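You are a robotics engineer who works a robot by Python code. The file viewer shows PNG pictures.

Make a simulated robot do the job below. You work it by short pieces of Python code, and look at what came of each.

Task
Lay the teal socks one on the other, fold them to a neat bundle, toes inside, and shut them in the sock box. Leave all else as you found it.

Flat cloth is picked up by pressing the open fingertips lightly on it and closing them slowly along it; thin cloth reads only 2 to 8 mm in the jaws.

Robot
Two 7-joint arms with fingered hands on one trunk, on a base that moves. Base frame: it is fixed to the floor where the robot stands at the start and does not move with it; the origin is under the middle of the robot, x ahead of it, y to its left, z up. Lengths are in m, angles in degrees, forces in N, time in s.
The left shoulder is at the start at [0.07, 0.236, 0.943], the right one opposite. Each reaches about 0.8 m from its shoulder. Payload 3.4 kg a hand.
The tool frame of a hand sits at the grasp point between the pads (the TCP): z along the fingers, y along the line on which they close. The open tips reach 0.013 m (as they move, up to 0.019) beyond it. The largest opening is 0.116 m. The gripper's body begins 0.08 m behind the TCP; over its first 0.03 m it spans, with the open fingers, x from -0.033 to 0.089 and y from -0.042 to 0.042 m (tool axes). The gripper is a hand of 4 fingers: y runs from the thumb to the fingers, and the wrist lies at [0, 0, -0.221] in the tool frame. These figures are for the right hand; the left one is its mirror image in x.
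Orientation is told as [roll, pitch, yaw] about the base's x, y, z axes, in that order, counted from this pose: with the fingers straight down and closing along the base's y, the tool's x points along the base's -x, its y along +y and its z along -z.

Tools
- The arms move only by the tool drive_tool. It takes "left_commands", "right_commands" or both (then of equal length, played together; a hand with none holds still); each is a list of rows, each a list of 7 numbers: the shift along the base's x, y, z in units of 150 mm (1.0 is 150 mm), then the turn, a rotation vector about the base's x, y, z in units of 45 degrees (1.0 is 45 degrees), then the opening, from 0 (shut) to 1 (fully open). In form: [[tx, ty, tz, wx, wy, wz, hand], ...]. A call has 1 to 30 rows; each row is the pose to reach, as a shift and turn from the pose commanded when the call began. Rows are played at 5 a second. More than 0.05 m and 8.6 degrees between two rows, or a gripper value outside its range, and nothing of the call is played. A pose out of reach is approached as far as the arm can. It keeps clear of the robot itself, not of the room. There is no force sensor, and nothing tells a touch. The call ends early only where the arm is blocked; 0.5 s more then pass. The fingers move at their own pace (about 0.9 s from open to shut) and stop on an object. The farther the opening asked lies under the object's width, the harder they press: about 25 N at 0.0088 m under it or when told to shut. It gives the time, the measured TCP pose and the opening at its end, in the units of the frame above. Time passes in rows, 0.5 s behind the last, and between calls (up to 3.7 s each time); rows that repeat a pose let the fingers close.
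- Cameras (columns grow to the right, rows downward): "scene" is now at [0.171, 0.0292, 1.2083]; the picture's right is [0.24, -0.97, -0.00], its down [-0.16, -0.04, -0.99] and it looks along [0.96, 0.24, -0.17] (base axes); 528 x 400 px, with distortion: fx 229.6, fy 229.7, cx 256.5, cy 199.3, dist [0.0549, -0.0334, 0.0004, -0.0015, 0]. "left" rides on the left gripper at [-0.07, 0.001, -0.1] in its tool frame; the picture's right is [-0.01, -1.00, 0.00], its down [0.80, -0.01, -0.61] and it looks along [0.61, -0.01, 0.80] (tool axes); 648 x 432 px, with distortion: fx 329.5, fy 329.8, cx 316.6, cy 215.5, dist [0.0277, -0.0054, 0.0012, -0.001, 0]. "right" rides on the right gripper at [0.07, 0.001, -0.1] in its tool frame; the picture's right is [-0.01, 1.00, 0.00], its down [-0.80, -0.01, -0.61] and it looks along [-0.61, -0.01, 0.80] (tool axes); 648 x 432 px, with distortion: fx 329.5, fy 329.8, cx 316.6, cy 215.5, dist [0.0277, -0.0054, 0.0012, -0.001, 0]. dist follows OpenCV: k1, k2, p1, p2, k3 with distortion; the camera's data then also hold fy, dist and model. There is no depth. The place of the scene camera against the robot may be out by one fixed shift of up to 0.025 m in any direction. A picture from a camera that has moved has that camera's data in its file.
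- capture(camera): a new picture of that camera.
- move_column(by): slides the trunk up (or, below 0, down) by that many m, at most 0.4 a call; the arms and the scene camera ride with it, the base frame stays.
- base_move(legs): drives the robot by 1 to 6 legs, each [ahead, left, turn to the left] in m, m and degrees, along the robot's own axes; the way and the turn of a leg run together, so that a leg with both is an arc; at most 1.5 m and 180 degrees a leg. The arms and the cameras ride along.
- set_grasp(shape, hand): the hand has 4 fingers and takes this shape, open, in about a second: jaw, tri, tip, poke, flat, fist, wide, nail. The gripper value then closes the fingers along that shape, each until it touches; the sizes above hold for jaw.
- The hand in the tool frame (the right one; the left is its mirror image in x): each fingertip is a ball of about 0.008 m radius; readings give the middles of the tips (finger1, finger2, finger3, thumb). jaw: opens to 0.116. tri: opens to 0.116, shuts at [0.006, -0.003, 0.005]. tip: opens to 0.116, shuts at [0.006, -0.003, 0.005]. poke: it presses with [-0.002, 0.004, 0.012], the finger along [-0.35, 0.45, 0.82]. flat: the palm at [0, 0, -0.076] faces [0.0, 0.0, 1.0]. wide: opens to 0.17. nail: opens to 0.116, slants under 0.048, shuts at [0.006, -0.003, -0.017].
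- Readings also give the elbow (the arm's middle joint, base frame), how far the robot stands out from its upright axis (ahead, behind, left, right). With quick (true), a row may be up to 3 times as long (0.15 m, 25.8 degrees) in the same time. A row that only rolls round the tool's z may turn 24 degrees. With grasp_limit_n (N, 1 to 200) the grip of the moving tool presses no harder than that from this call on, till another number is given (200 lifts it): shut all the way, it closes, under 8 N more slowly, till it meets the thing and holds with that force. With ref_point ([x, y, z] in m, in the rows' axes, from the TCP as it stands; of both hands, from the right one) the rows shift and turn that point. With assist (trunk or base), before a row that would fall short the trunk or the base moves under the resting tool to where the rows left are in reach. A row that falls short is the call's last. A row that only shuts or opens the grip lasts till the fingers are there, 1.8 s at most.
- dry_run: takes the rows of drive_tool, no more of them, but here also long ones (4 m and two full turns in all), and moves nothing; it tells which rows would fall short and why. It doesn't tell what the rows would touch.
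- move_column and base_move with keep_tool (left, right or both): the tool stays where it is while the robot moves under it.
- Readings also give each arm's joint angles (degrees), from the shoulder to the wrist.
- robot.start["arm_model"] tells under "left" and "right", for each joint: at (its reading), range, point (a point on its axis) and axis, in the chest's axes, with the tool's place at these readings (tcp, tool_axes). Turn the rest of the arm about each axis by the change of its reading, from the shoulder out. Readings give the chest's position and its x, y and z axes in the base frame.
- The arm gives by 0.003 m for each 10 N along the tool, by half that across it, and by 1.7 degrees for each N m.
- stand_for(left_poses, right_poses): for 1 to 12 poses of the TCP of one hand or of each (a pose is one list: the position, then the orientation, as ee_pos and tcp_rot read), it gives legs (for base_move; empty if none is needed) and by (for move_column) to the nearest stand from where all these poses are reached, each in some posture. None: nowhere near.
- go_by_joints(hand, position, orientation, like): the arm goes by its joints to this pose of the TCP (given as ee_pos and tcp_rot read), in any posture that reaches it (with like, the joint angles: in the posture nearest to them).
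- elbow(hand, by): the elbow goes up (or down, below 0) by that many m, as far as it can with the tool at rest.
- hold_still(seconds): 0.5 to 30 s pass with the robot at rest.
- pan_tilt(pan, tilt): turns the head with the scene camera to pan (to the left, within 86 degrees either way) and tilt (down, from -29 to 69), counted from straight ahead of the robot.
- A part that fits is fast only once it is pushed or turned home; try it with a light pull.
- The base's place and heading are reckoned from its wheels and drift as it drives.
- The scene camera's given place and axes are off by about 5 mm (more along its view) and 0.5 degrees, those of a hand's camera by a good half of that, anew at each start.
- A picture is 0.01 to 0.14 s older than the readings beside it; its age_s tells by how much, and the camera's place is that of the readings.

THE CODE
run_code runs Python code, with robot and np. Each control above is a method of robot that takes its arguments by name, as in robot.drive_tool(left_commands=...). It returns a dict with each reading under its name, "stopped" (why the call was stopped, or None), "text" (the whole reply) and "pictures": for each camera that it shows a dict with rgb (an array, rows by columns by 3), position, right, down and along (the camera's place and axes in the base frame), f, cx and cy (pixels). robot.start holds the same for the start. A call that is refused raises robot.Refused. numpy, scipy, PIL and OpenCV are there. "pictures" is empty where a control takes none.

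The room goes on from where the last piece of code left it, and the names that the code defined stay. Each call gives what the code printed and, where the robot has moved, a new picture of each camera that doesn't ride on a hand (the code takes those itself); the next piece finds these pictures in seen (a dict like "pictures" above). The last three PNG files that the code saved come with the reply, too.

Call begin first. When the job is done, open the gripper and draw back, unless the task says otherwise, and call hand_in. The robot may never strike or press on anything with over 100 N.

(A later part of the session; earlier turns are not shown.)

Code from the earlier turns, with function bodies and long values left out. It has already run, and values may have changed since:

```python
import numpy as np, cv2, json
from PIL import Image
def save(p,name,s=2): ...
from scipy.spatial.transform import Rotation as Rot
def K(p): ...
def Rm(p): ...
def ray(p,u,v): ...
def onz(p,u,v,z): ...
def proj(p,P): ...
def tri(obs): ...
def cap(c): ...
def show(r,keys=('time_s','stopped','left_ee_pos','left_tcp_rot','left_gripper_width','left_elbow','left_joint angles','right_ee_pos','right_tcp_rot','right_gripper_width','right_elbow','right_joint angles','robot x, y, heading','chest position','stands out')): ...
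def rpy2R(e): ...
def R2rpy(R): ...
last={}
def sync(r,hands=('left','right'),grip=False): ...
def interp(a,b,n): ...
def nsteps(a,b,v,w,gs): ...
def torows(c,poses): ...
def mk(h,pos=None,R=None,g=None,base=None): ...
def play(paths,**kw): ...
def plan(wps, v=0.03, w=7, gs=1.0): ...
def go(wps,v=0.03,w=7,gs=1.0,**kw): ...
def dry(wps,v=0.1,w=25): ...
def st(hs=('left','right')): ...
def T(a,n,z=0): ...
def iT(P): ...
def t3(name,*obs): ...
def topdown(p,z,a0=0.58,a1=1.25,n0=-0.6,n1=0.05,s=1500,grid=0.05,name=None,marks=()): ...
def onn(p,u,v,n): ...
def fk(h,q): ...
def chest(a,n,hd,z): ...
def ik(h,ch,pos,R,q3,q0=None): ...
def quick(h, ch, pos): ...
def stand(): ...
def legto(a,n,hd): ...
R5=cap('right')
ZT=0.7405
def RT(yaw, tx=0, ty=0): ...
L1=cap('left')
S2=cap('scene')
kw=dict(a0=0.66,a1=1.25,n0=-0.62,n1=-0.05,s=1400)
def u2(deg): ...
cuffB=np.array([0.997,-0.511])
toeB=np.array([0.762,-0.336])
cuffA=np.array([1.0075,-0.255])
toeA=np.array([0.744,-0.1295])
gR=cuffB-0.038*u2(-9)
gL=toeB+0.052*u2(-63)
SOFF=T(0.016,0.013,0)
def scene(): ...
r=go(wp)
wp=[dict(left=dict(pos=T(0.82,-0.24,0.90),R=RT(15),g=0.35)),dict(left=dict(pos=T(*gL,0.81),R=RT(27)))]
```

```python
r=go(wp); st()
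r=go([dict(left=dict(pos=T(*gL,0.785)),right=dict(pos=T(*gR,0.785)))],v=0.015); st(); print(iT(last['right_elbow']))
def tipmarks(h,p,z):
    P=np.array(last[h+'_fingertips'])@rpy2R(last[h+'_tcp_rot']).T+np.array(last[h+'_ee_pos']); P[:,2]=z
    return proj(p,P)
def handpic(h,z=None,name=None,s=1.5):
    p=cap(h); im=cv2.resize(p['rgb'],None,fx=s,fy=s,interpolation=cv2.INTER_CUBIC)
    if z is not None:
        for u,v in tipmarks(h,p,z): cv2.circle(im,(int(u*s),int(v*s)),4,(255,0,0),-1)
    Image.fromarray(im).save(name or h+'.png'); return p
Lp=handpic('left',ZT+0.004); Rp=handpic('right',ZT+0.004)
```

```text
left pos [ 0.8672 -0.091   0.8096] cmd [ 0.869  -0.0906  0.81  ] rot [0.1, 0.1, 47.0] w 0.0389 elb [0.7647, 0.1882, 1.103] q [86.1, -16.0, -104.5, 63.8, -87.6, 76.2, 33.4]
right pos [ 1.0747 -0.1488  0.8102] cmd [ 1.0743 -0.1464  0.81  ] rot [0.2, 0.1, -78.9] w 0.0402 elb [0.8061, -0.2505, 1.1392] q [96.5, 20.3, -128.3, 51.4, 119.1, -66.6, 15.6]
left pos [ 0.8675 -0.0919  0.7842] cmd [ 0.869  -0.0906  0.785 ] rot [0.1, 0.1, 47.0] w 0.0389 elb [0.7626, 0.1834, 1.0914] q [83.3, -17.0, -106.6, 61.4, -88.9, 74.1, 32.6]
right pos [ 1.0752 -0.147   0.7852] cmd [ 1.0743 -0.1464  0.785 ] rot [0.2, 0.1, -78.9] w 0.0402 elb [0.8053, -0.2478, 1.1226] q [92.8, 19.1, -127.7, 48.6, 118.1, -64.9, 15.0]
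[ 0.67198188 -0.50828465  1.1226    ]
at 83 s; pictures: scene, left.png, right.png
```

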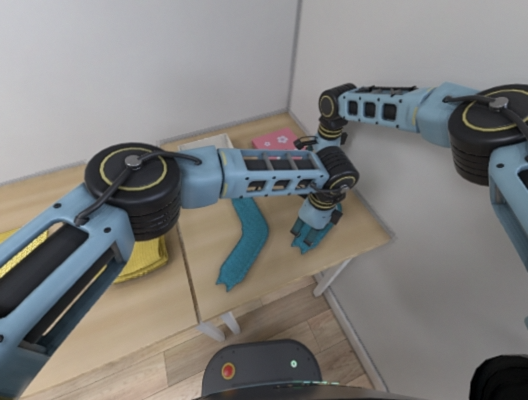

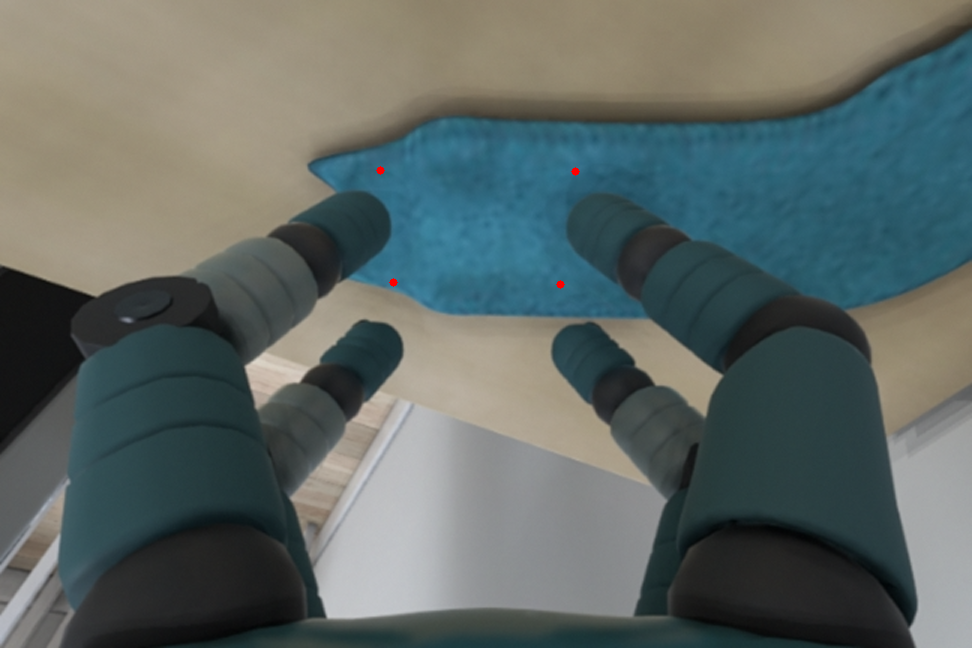

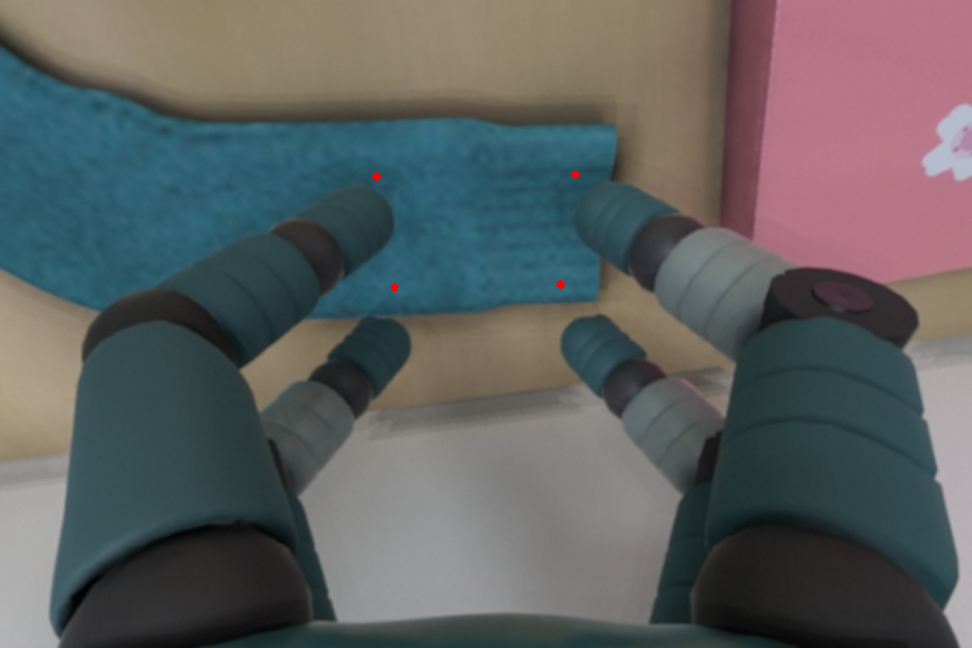

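```python
gL=gL+0.005*u2(-63); gR=gR+0.0015*u2(81)
r=go([dict(left=dict(pos=T(*gL,0.765)),right=dict(pos=T(*gR,0.765)))],v=0.01)
for z in [0.762,0.760,0.758,0.756,0.754,0.7525]:
    r=go([dict(left=dict(pos=T(*gL,z)),right=dict(pos=T(*gR,z)))])
    print(z,[(h,r[h+'_ee_pos'][2],round(r[h+'_ee_pos'][2]-z,4),np.array(r[h+'_fingertips'])[:,2].mean().round(4)) for h in ('left','right')])
Lp=handpic('left'); Rp=handpic('right'); st()
```

```text
0.762 [('left', 0.7613, -0.0007, np.float64(0.0048)), ('right', 0.7635, 0.0015, np.float64(0.0047))]
0.76 [('left', 0.7601, 0.0001, np.float64(0.0048)), ('right', 0.7611, 0.0011, np.float64(0.0047))]
0.758 [('left', 0.7572, -0.0008, np.float64(0.0048)), ('right', 0.7582, 0.0002, np.float64(0.0047))]
0.756 [('left', 0.7561, 0.0001, np.float64(0.0048)), ('right', 0.7582, 0.0022, np.float64(0.0047))]
0.754 [('left', 0.7548, 0.0008, np.float64(0.0044)), ('right', 0.7557, 0.0017, np.float64(0.0047))]
0.7525 [('left', 0.7548, 0.0023, np.float64(0.0047)), ('right', 0.7552, 0.0027, np.float64(0.0044))]
left pos [ 0.8731 -0.0932  0.7548] cmd [ 0.8727 -0.094   0.7525] rot [0.0, 0.0, 47.0] w 0.0406 elb [0.7562, 0.1742, 1.0723] q [79.0, -19.9, -108.9, 54.3, -90.0, 71.8, 29.4]
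right pos [ 1.0744 -0.1454  0.7552] cmd [ 1.0741 -0.145   0.7525] rot [0.4, 0.1, -78.9] w 0.041 elb [0.8072, -0.2386, 1.1] q [87.8, 17.0, -126.6, 43.8, 117.2, -63.1, 13.5]
at 89 s; pictures: scene, left.png, right.png
```

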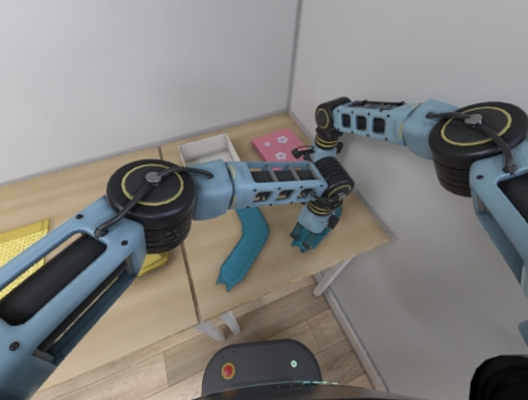

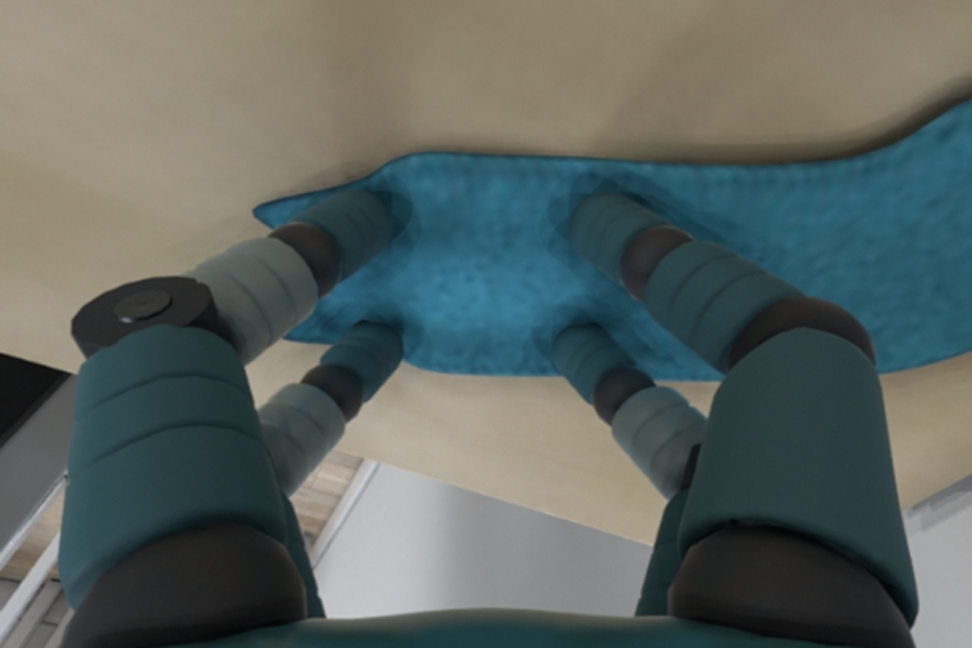

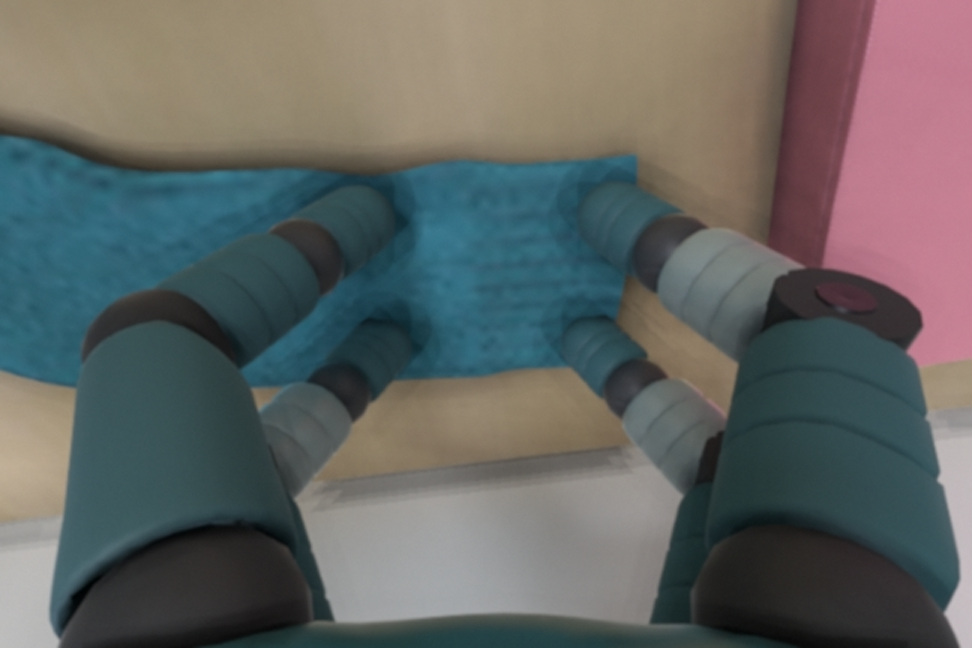

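```python
dR=0.017*u2(117)-0.017*u2(-9)
r=go([dict(left=dict(g=0.03),right=dict(pos=T(*(gR+dR),0.7525),g=0.03),n=12),dict(left=dict(g=0),right=dict(g=0),n=2),dict(left={},right={},n=3)])
Lp=handpic('left'); Rp=handpic('right'); st(); print(r['left_fingertips'],r['right_fingertips'])
```

```text
left pos [ 0.873  -0.0946  0.7531] cmd [ 0.8727 -0.094   0.7525] rot [0.1, 0.1, 47.0] w 0.0157 elb [0.7535, 0.1707, 1.0769] q [77.5, -20.5, -109.7, 52.8, -90.5, 70.8, 28.8]
right pos [ 1.0455 -0.1366  0.7542] cmd [ 1.0449 -0.1366  0.7525] rot [0.2, 0.1, -78.9] w 0.011 elb [0.8035, -0.2605, 1.1164] q [88.8, 22.8, -123.8, 57.6, 108.9, -60.5, 22.7]
[[-0.019, 0.0065, 0.0011], [0.0196, 0.0085, 0.0011], [0.019, -0.0092, 0.0021], [-0.0183, -0.011, 0.0024]] [[0.0189, 0.0062, 0.0008], [-0.0188, 0.0074, 0.002], [-0.0194, -0.0085, 0.0019], [0.0181, -0.0095, 0.0028]]
at 93 s; pictures: scene, left.png, right.png
```

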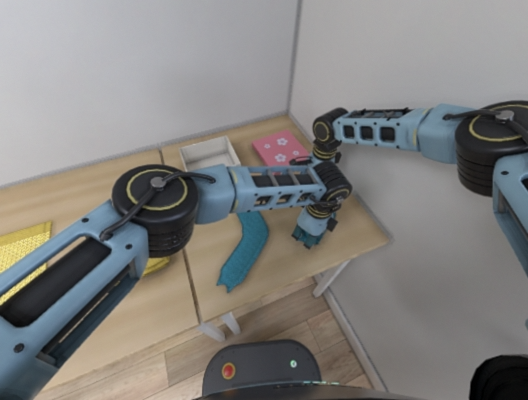

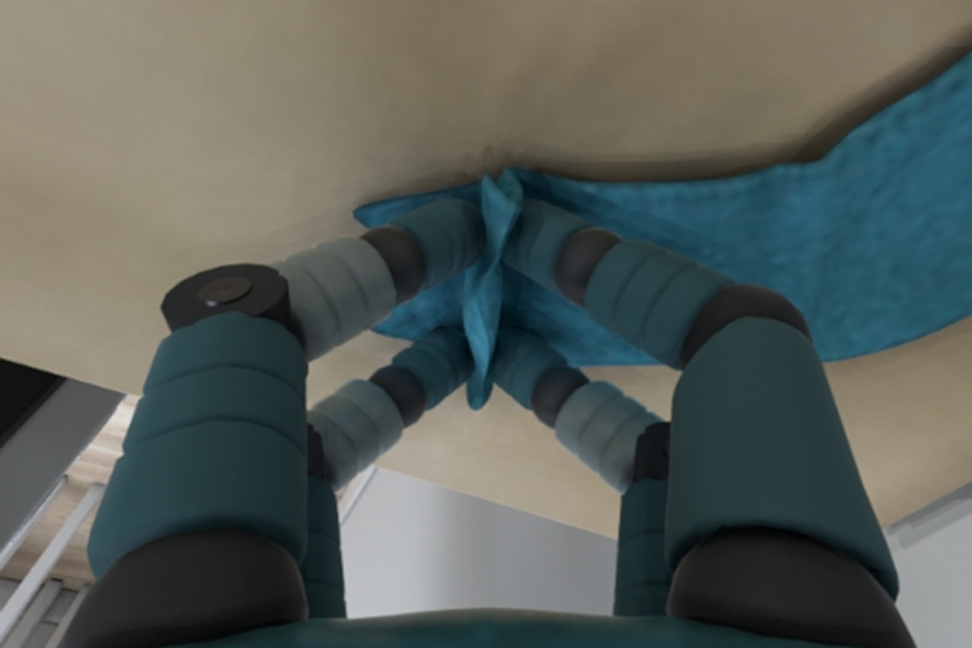

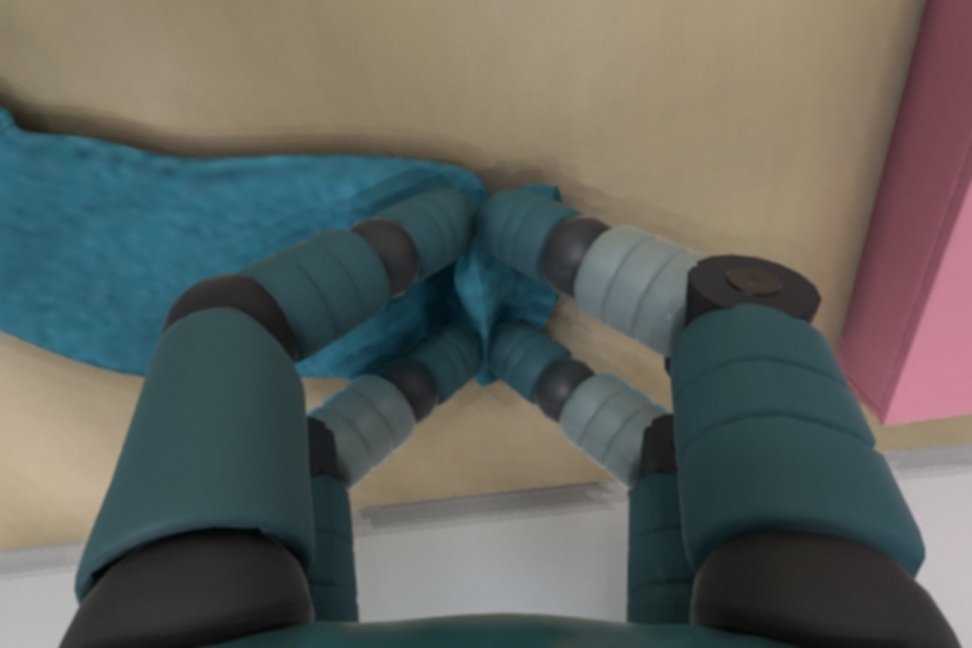

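```python
pR=gR+dR; pL=gL.copy()
r=go([dict(left=dict(pos=T(*pL,0.80)),right=dict(pos=T(*pR,0.80)))],v=0.008)
Lp=handpic('left'); Rp=handpic('right'); st(); print(iT(last['right_elbow']))
def crop(p,box,name,s=4):
    im=Image.fromarray(p['rgb']).crop(box); im.resize((im.width*s,im.height*s),Image.LANCZOS).save(name)
crop(scene(),(180,110,400,310),'s.png')
```

```text
left pos [ 0.8719 -0.0933  0.7989] cmd [ 0.8727 -0.094   0.8   ] rot [0.0, 0.0, 47.0] w 0.0157 elb [0.7616, 0.1808, 1.1025] q [83.5, -17.7, -106.1, 59.7, -88.5, 74.7, 31.5]
right pos [ 1.0427 -0.1377  0.8015] cmd [ 1.0449 -0.1366  0.8   ] rot [0.2, 0.1, -78.9] w 0.011 elb [0.8005, -0.2783, 1.1458] q [94.7, 26.5, -122.3, 64.2, 108.1, -64.8, 25.1]
[ 0.65703974 -0.53530358  1.1458    ]
at 99 s; pictures: scene, left.png, right.png, s.png
```

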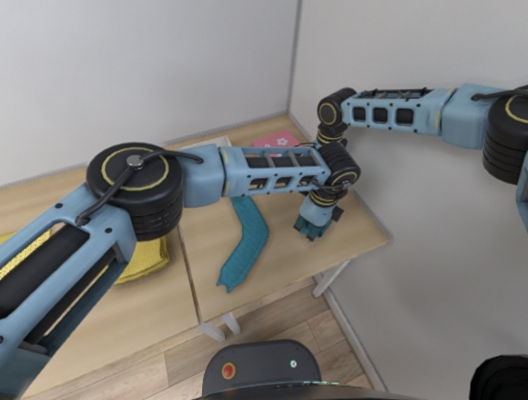

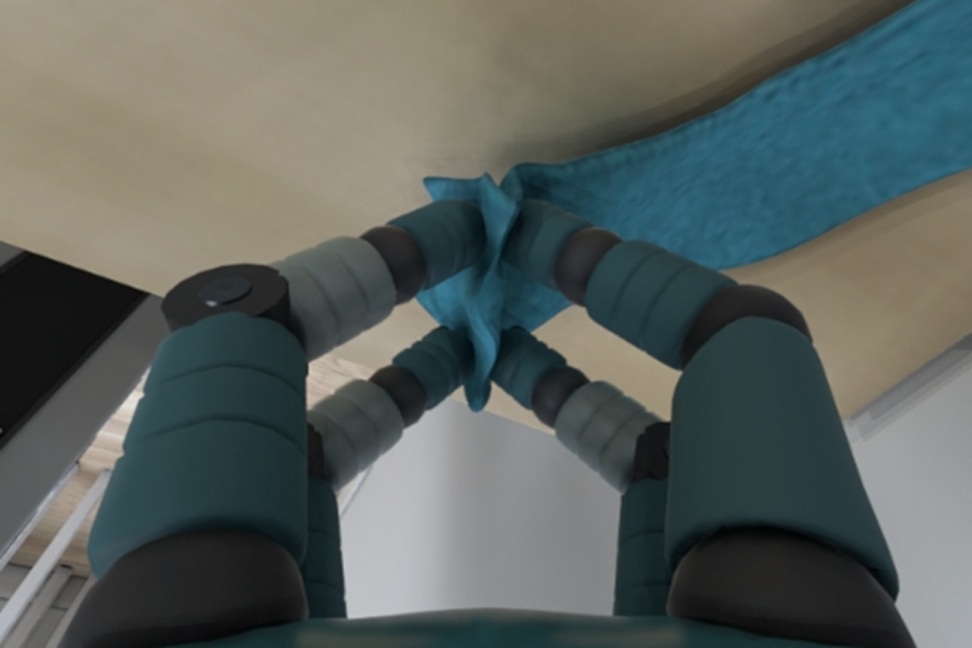

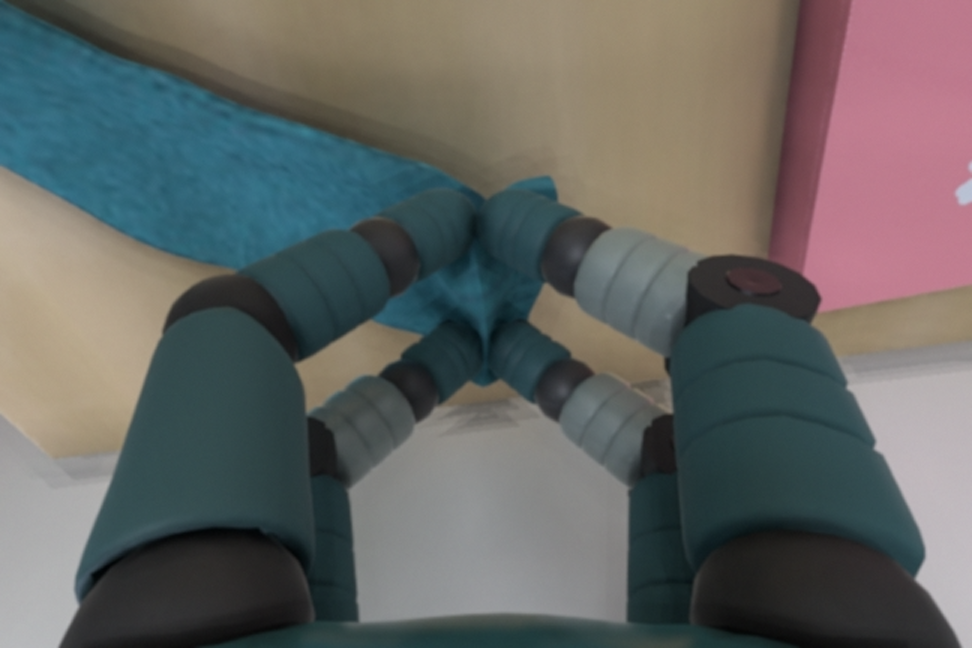

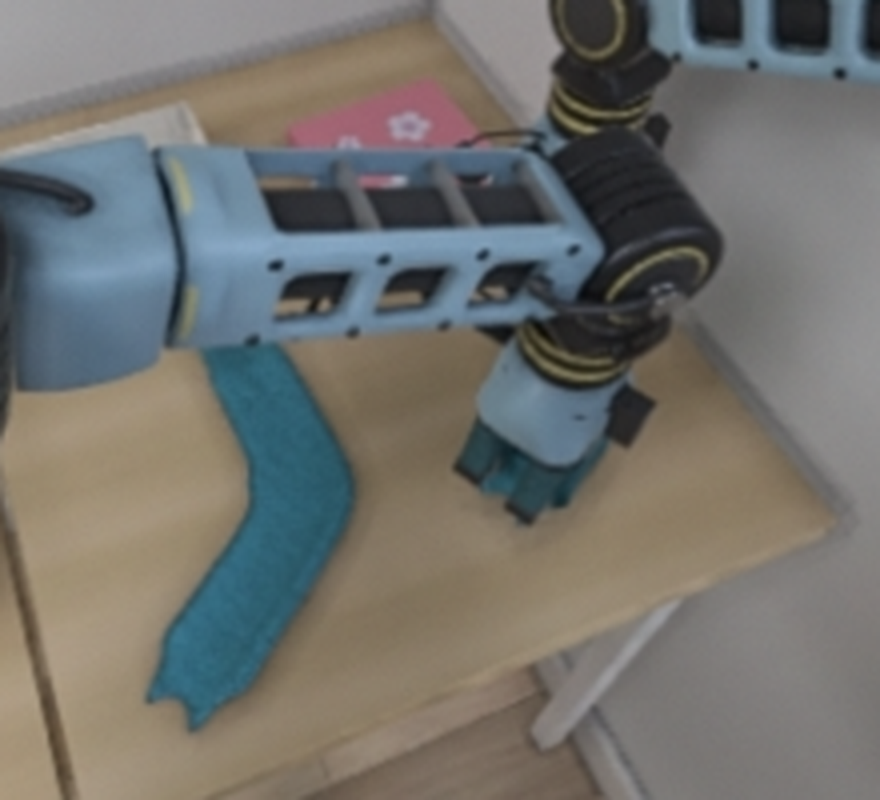

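```python
ang=11.2; Rz=np.array([u2(ang),u2(ang+90)]).T
cB=(cuffB+toeB)/2; cA=(cuffA+toeA)/2
B2A=lambda p: cA+Rz@(np.array(p)-cB)
fR=B2A(gR-0.017*u2(-9)); fL=B2A(gL+0.017*u2(-63)); print(fR,fL,np.linalg.norm(fR-fL),np.linalg.norm(pR-pL))
ch=(fR-fL)/np.linalg.norm(fR-fL); out=np.array([ch[1],-ch[0]]); print(out)
yR=-99+ang; yL=27+ang
wp=[dict(left=dict(pos=T(*(pL+[0.005,0.05]),0.82)),right=dict(pos=T(*(pR+[0.005,0.05]),0.82))),
    dict(left=dict(pos=T(*(fL+0.075*out),0.845),R=RT(yL)),right=dict(pos=T(*(fR+0.075*out),0.845),R=RT(yR)))]
print(dry(wp))
r=go(wp,v=0.012); st(); print(iT(last['right_elbow']))
Lp=handpic('left'); Rp=handpic('right'); crop(scene(),(180,110,400,310),'s.png')
```

```text
[ 0.95299069 -0.25587347] [ 0.78925448 -0.18739237] 0.17748016236082256 0.1774801623608226
[-0.38585216 -0.92256063]
every row is in reach
left fingertips at the last pose, as now bent (base frame): [[0.806, 0.038, 0.844], [0.784, 0.007, 0.844], [0.799, -0.002, 0.842], [0.82, 0.029, 0.842]]
right fingertips at the last pose, as now bent (base frame): [[0.978, 0.031, 0.845], [0.993, -0.004, 0.844], [0.98, -0.01, 0.844], [0.964, 0.024, 0.844]]
left pos [0.8026 0.019  0.8443] cmd [0.8022 0.0189 0.845 ] rot [-0.1, -0.2, 58.0] w 0.0145 elb [0.7795, 0.3151, 1.1498] q [93.6, 9.9, -105.7, 105.6, -90.9, 74.5, 59.8]
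right pos [0.9803 0.0114 0.8463] cmd [0.9795 0.0106 0.845 ] rot [-0.2, 0.1, -67.9] w 0.011 elb [0.8066, -0.2178, 1.1789] q [100.9, 13.4, -119.3, 75.4, 108.2, -67.7, 37.2]
[ 0.68346408 -0.4805385   1.1789    ]
at 107 s; pictures: scene, left.png, right.png, s.png
```

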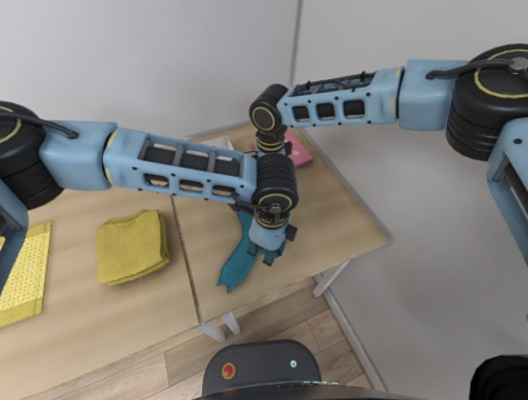

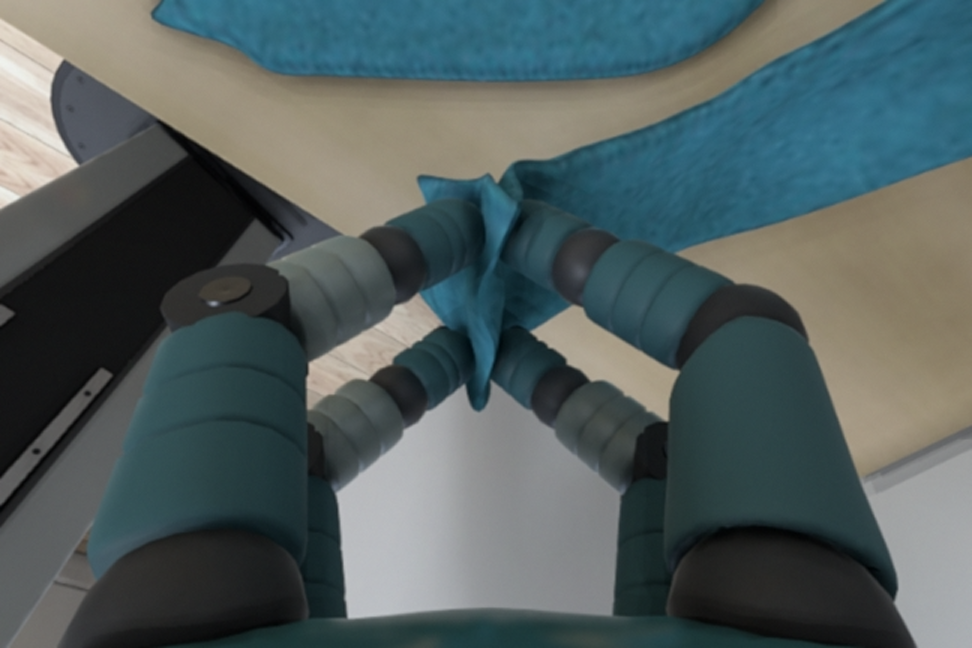

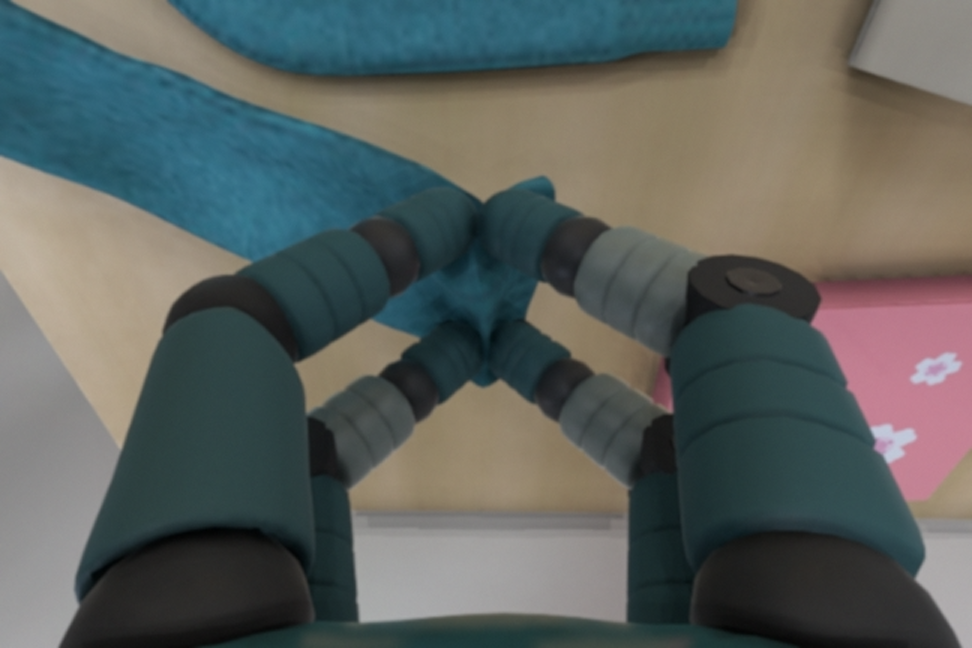

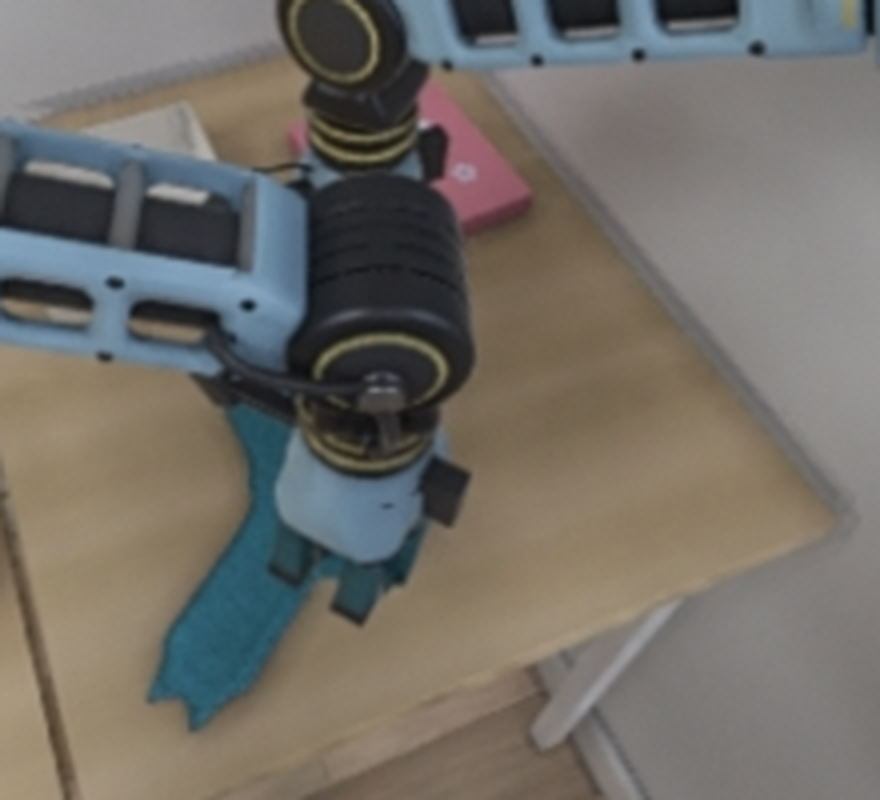

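```python
def both(off,z,**k): return dict(left=dict(pos=T(*(fL+off*out),z),R=RT(yL)),right=dict(pos=T(*(fR+off*out),z),R=RT(yR)),**k)
r=go([both(0.03,0.84),both(0.025,0.815)],v=0.008); st()
Lp=handpic('left'); Rp=handpic('right'); crop(scene(),(180,110,400,310),'s.png')
```

```text
left pos [0.8041 0.0681 0.8149] cmd [0.8046 0.0689 0.815 ] rot [-0.1, -0.2, 58.0] w 0.0144 elb [0.7685, 0.3561, 1.1359] q [91.8, 18.6, -110.1, 111.3, -95.9, 71.3, 57.9]
right pos [0.9825 0.0608 0.8168] cmd [0.9819 0.0605 0.815 ] rot [-0.2, 0.1, -67.9] w 0.011 elb [0.8097, -0.1683, 1.1488] q [94.9, 2.8, -119.0, 62.9, 108.5, -67.2, 36.8]
at 114 s; pictures: scene, left.png, right.png, s.png
```

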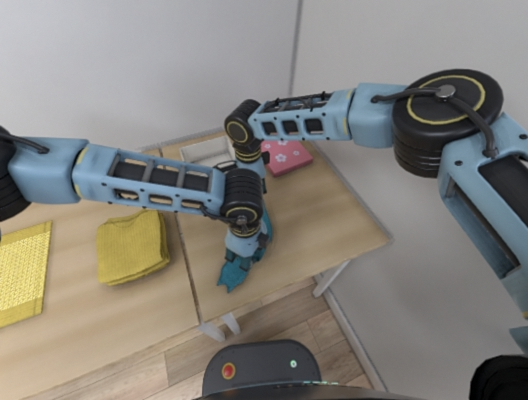

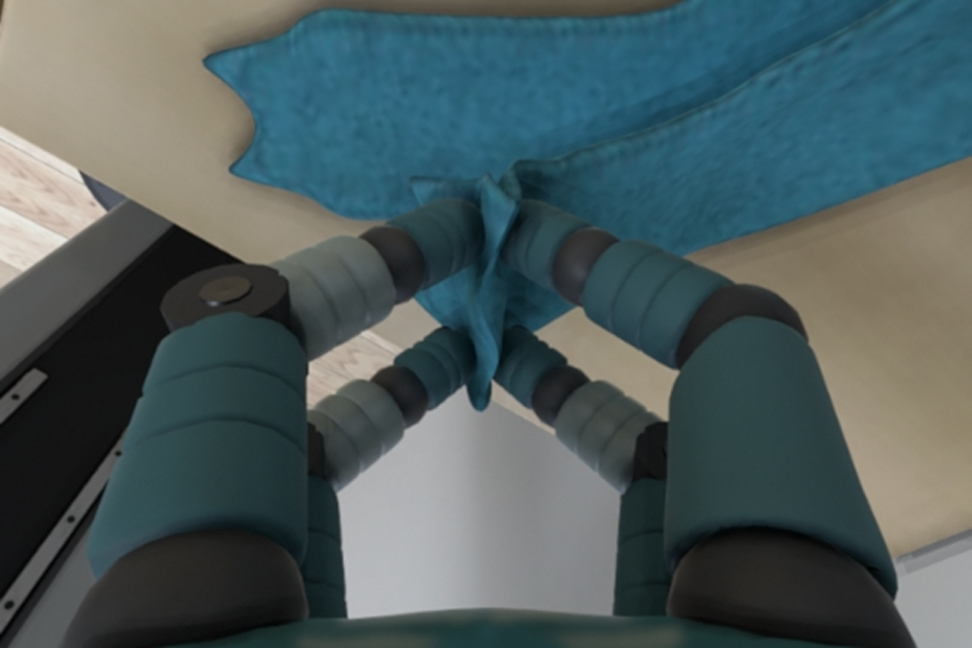

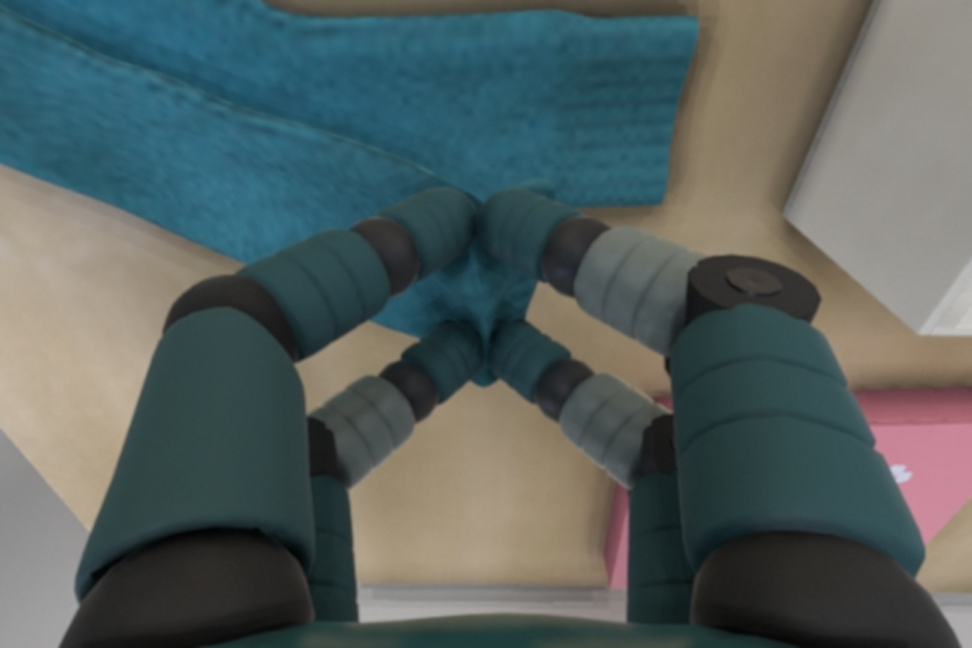

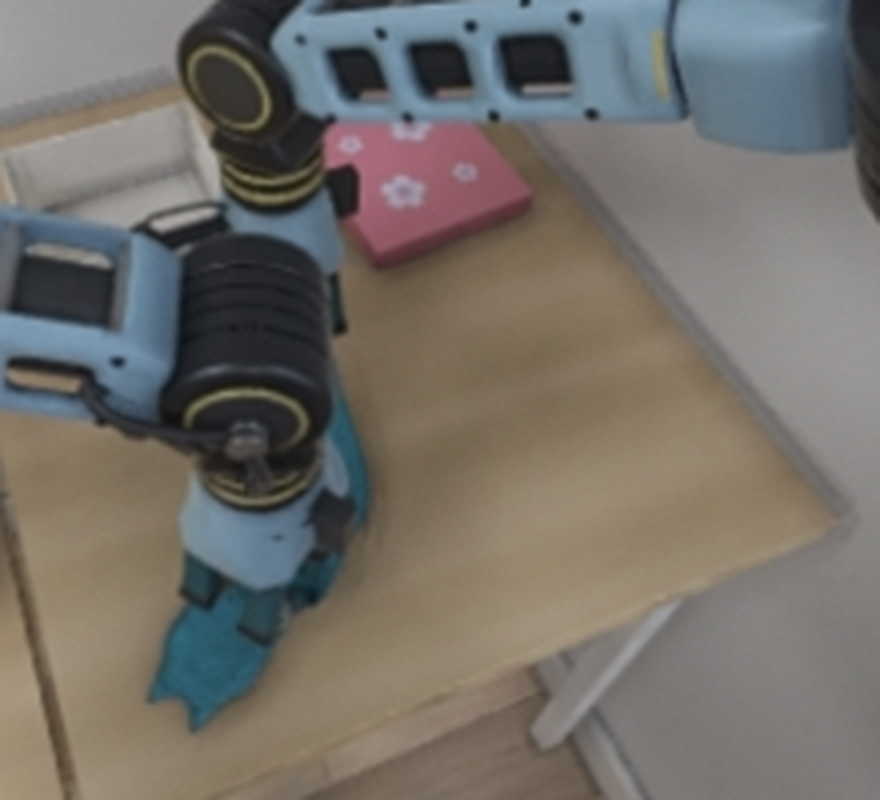

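```python
r=go([both(0.02,0.795),both(0.008,0.778)],v=0.005); st()
Lp=handpic('left'); Rp=handpic('right'); crop(scene(),(180,110,400,310),'s.png')
```

```text
left pos [0.8049 0.0864 0.7786] cmd [0.8054 0.0859 0.778 ] rot [-0.1, -0.1, 58.0] w 0.0144 elb [0.7671, 0.3631, 1.1211] q [88.4, 20.6, -113.9, 110.3, -100.6, 67.8, 56.6]
right pos [0.9842 0.0775 0.7794] cmd [0.9827 0.0775 0.778 ] rot [-0.2, 0.0, -68.0] w 0.011 elb [0.8023, -0.1421, 1.1179] q [88.8, -2.3, -119.2, 54.4, 106.9, -66.0, 35.0]
at 117 s; pictures: scene, left.png, right.png, s.png
```

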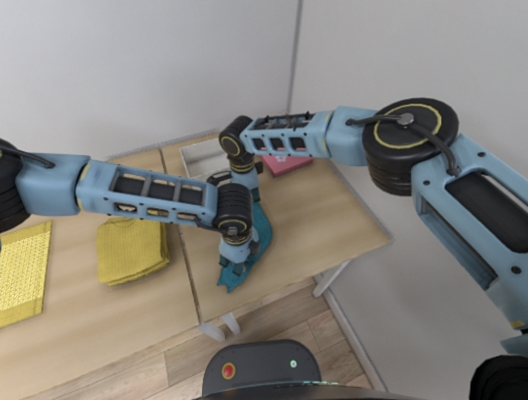

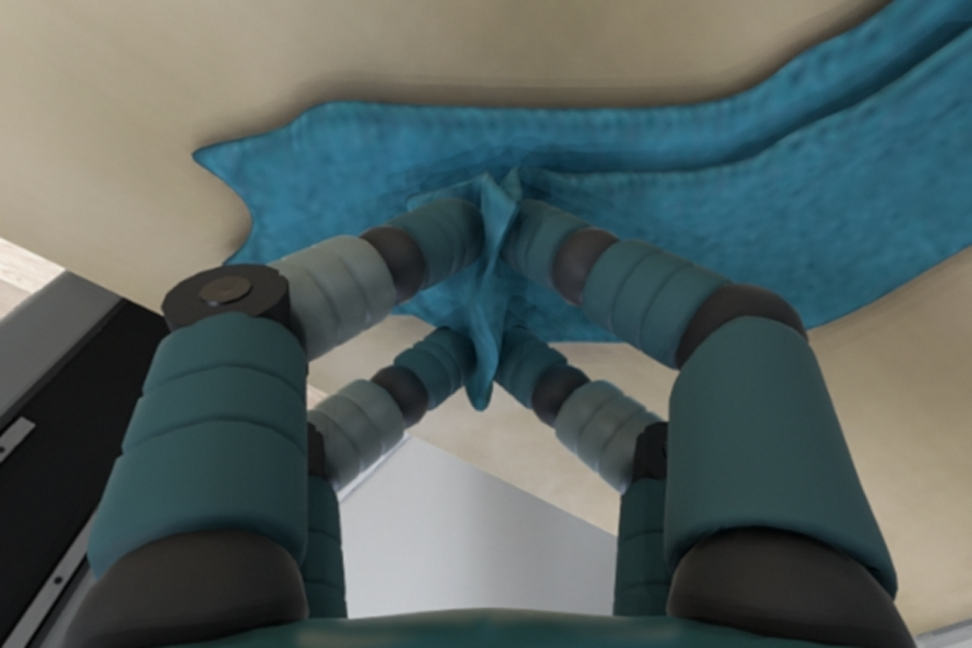

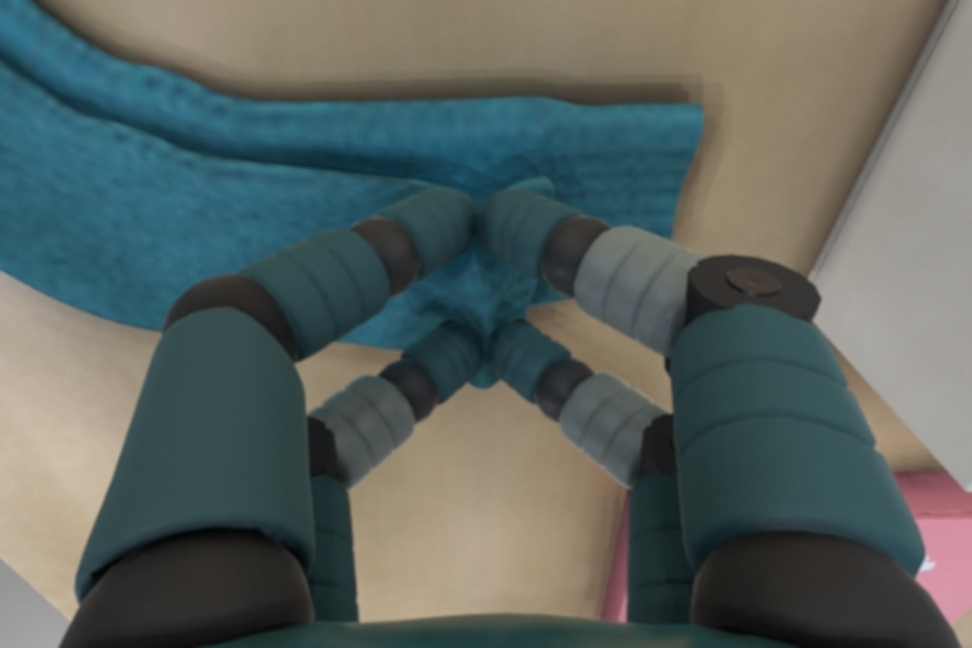

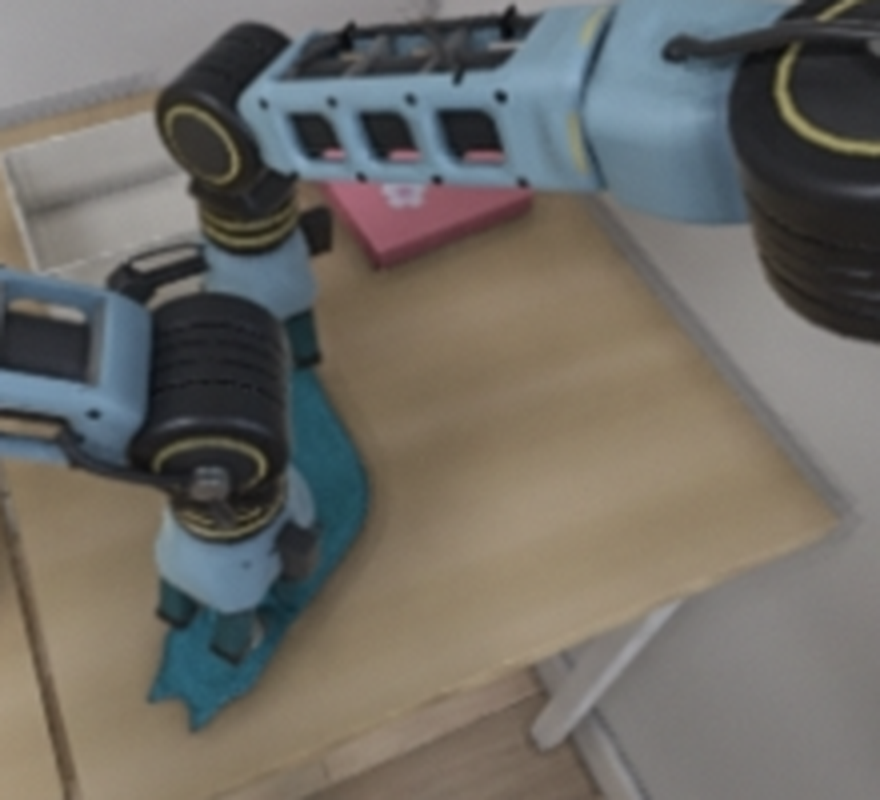

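```python
r=go([both(-0.004,0.776),both(-0.002,0.764)],v=0.003); st()
Lp=handpic('left'); Rp=handpic('right'); crop(scene(),(180,110,400,310),'s.png')
```

```text
left pos [0.8056 0.0963 0.7629] cmd [0.8058 0.0958 0.764 ] rot [-0.1, -0.2, 58.0] w 0.0142 elb [0.7619, 0.3702, 1.1176] q [88.3, 21.6, -116.3, 110.3, -101.9, 65.5, 56.2]
right pos [0.9825 0.087  0.7645] cmd [0.9831 0.0875 0.764 ] rot [-0.2, 0.1, -67.9] w 0.011 elb [0.7978, -0.1249, 1.1086] q [87.1, -5.8, -121.5, 49.6, 109.1, -64.8, 33.6]
at 120 s; pictures: scene, left.png, right.png, s.png
```

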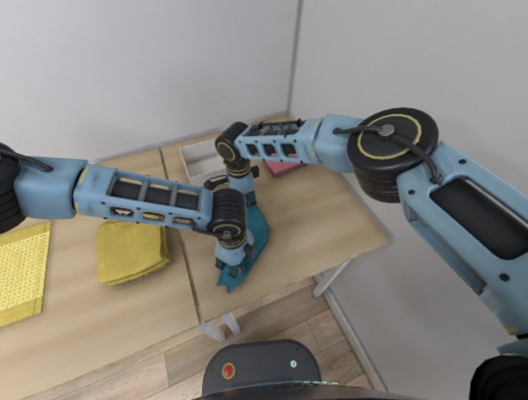

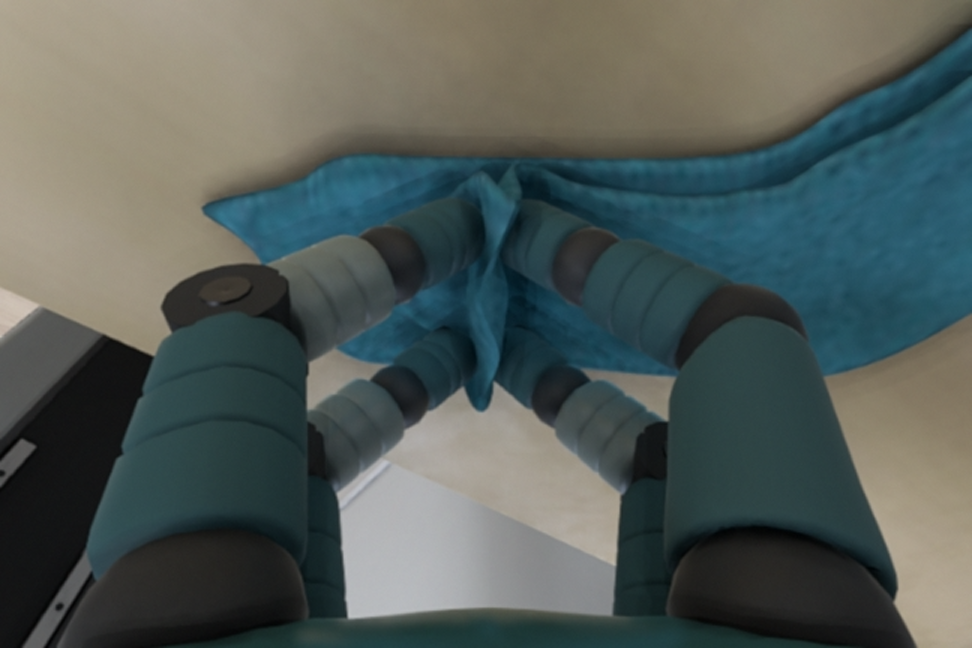

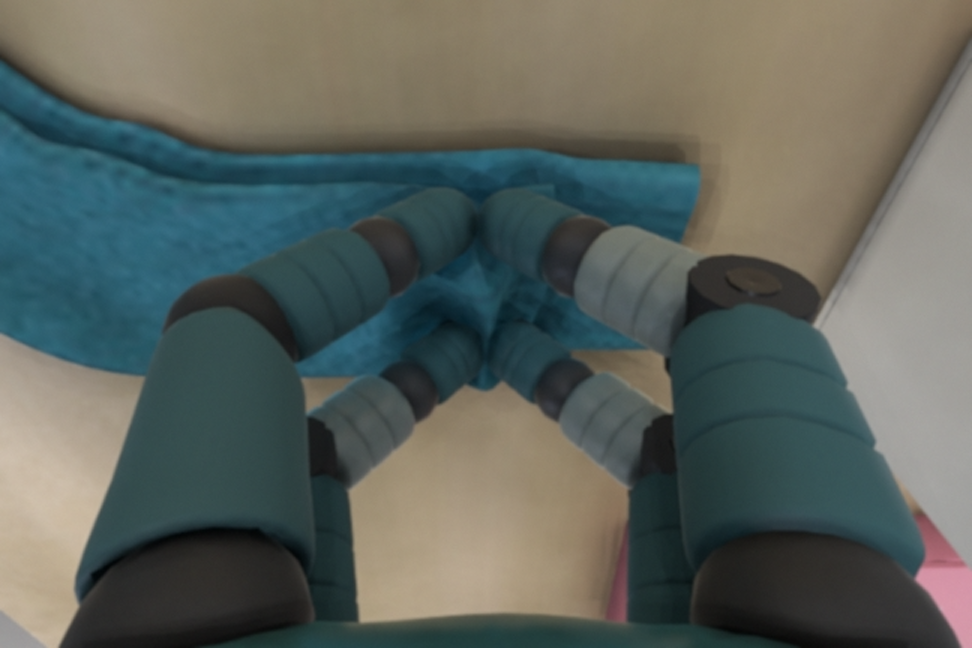

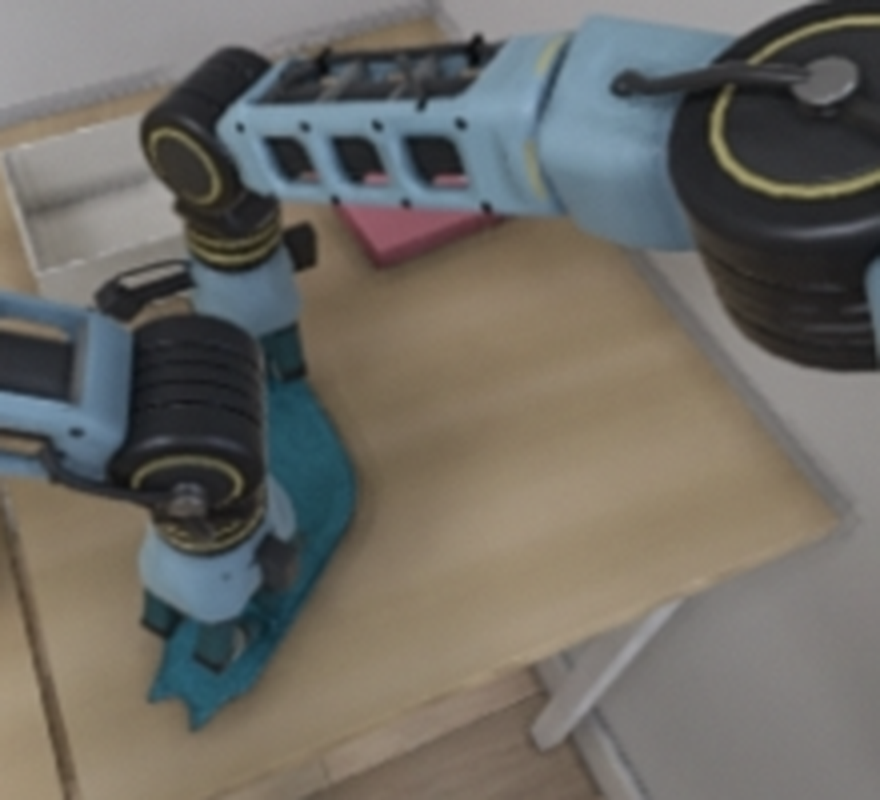

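```python
oL=fL-0.004*out; oR=fR-0.004*out
r=go([dict(left=dict(pos=T(*oL,0.7575)),right=dict(pos=T(*oR,0.757)))],v=0.003); st()
eL=oL-0.019*u2(-63+ang); eR=oR+0.019*u2(-9+ang)
r=go([dict(left=dict(g=0.06),right=dict(g=0.06),n=2),dict(left=dict(pos=T(*eL,0.7575),g=0.37),right=dict(pos=T(*eR,0.757),g=0.37),n=12)]); st()
Lp=handpic('left',name='l0.png'); Rp=handpic('right',name='r0.png')
r=go([dict(left=dict(pos=T(*eL,0.80)),right=dict(pos=T(*eR,0.80)))],v=0.008)
Lp=handpic('left'); Rp=handpic('right')
```

```text
left pos [0.8045 0.0982 0.7572] cmd [0.8059 0.0978 0.7575] rot [-0.1, -0.1, 58.0] w 0.0142 elb [0.7639, 0.3687, 1.1152] q [87.6, 21.5, -116.7, 109.8, -102.5, 65.1, 56.2]
right pos [0.9844 0.0897 0.758 ] cmd [0.9832 0.0895 0.757 ] rot [-0.3, 0.1, -68.0] w 0.011 elb [0.8007, -0.1216, 1.1058] q [85.7, -6.9, -121.4, 47.3, 108.9, -64.8, 32.8]
left pos [0.7889 0.1075 0.7571] cmd [0.7898 0.1079 0.7575] rot [-0.2, -0.1, 58.0] w 0.0436 elb [0.76, 0.3782, 1.1149] q [87.9, 23.9, -117.9, 114.1, -104.8, 64.9, 58.6]
right pos [1.001  0.0961 0.7579] cmd [1.0008 0.0967 0.757 ] rot [-0.3, 0.0, -68.0] w 0.0434 elb [0.7885, -0.0936, 1.084] q [81.5, -12.7, -119.8, 32.7, 109.6, -68.3, 25.5]
at 126 s; pictures: scene, r0.png, left.png, right.png
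```

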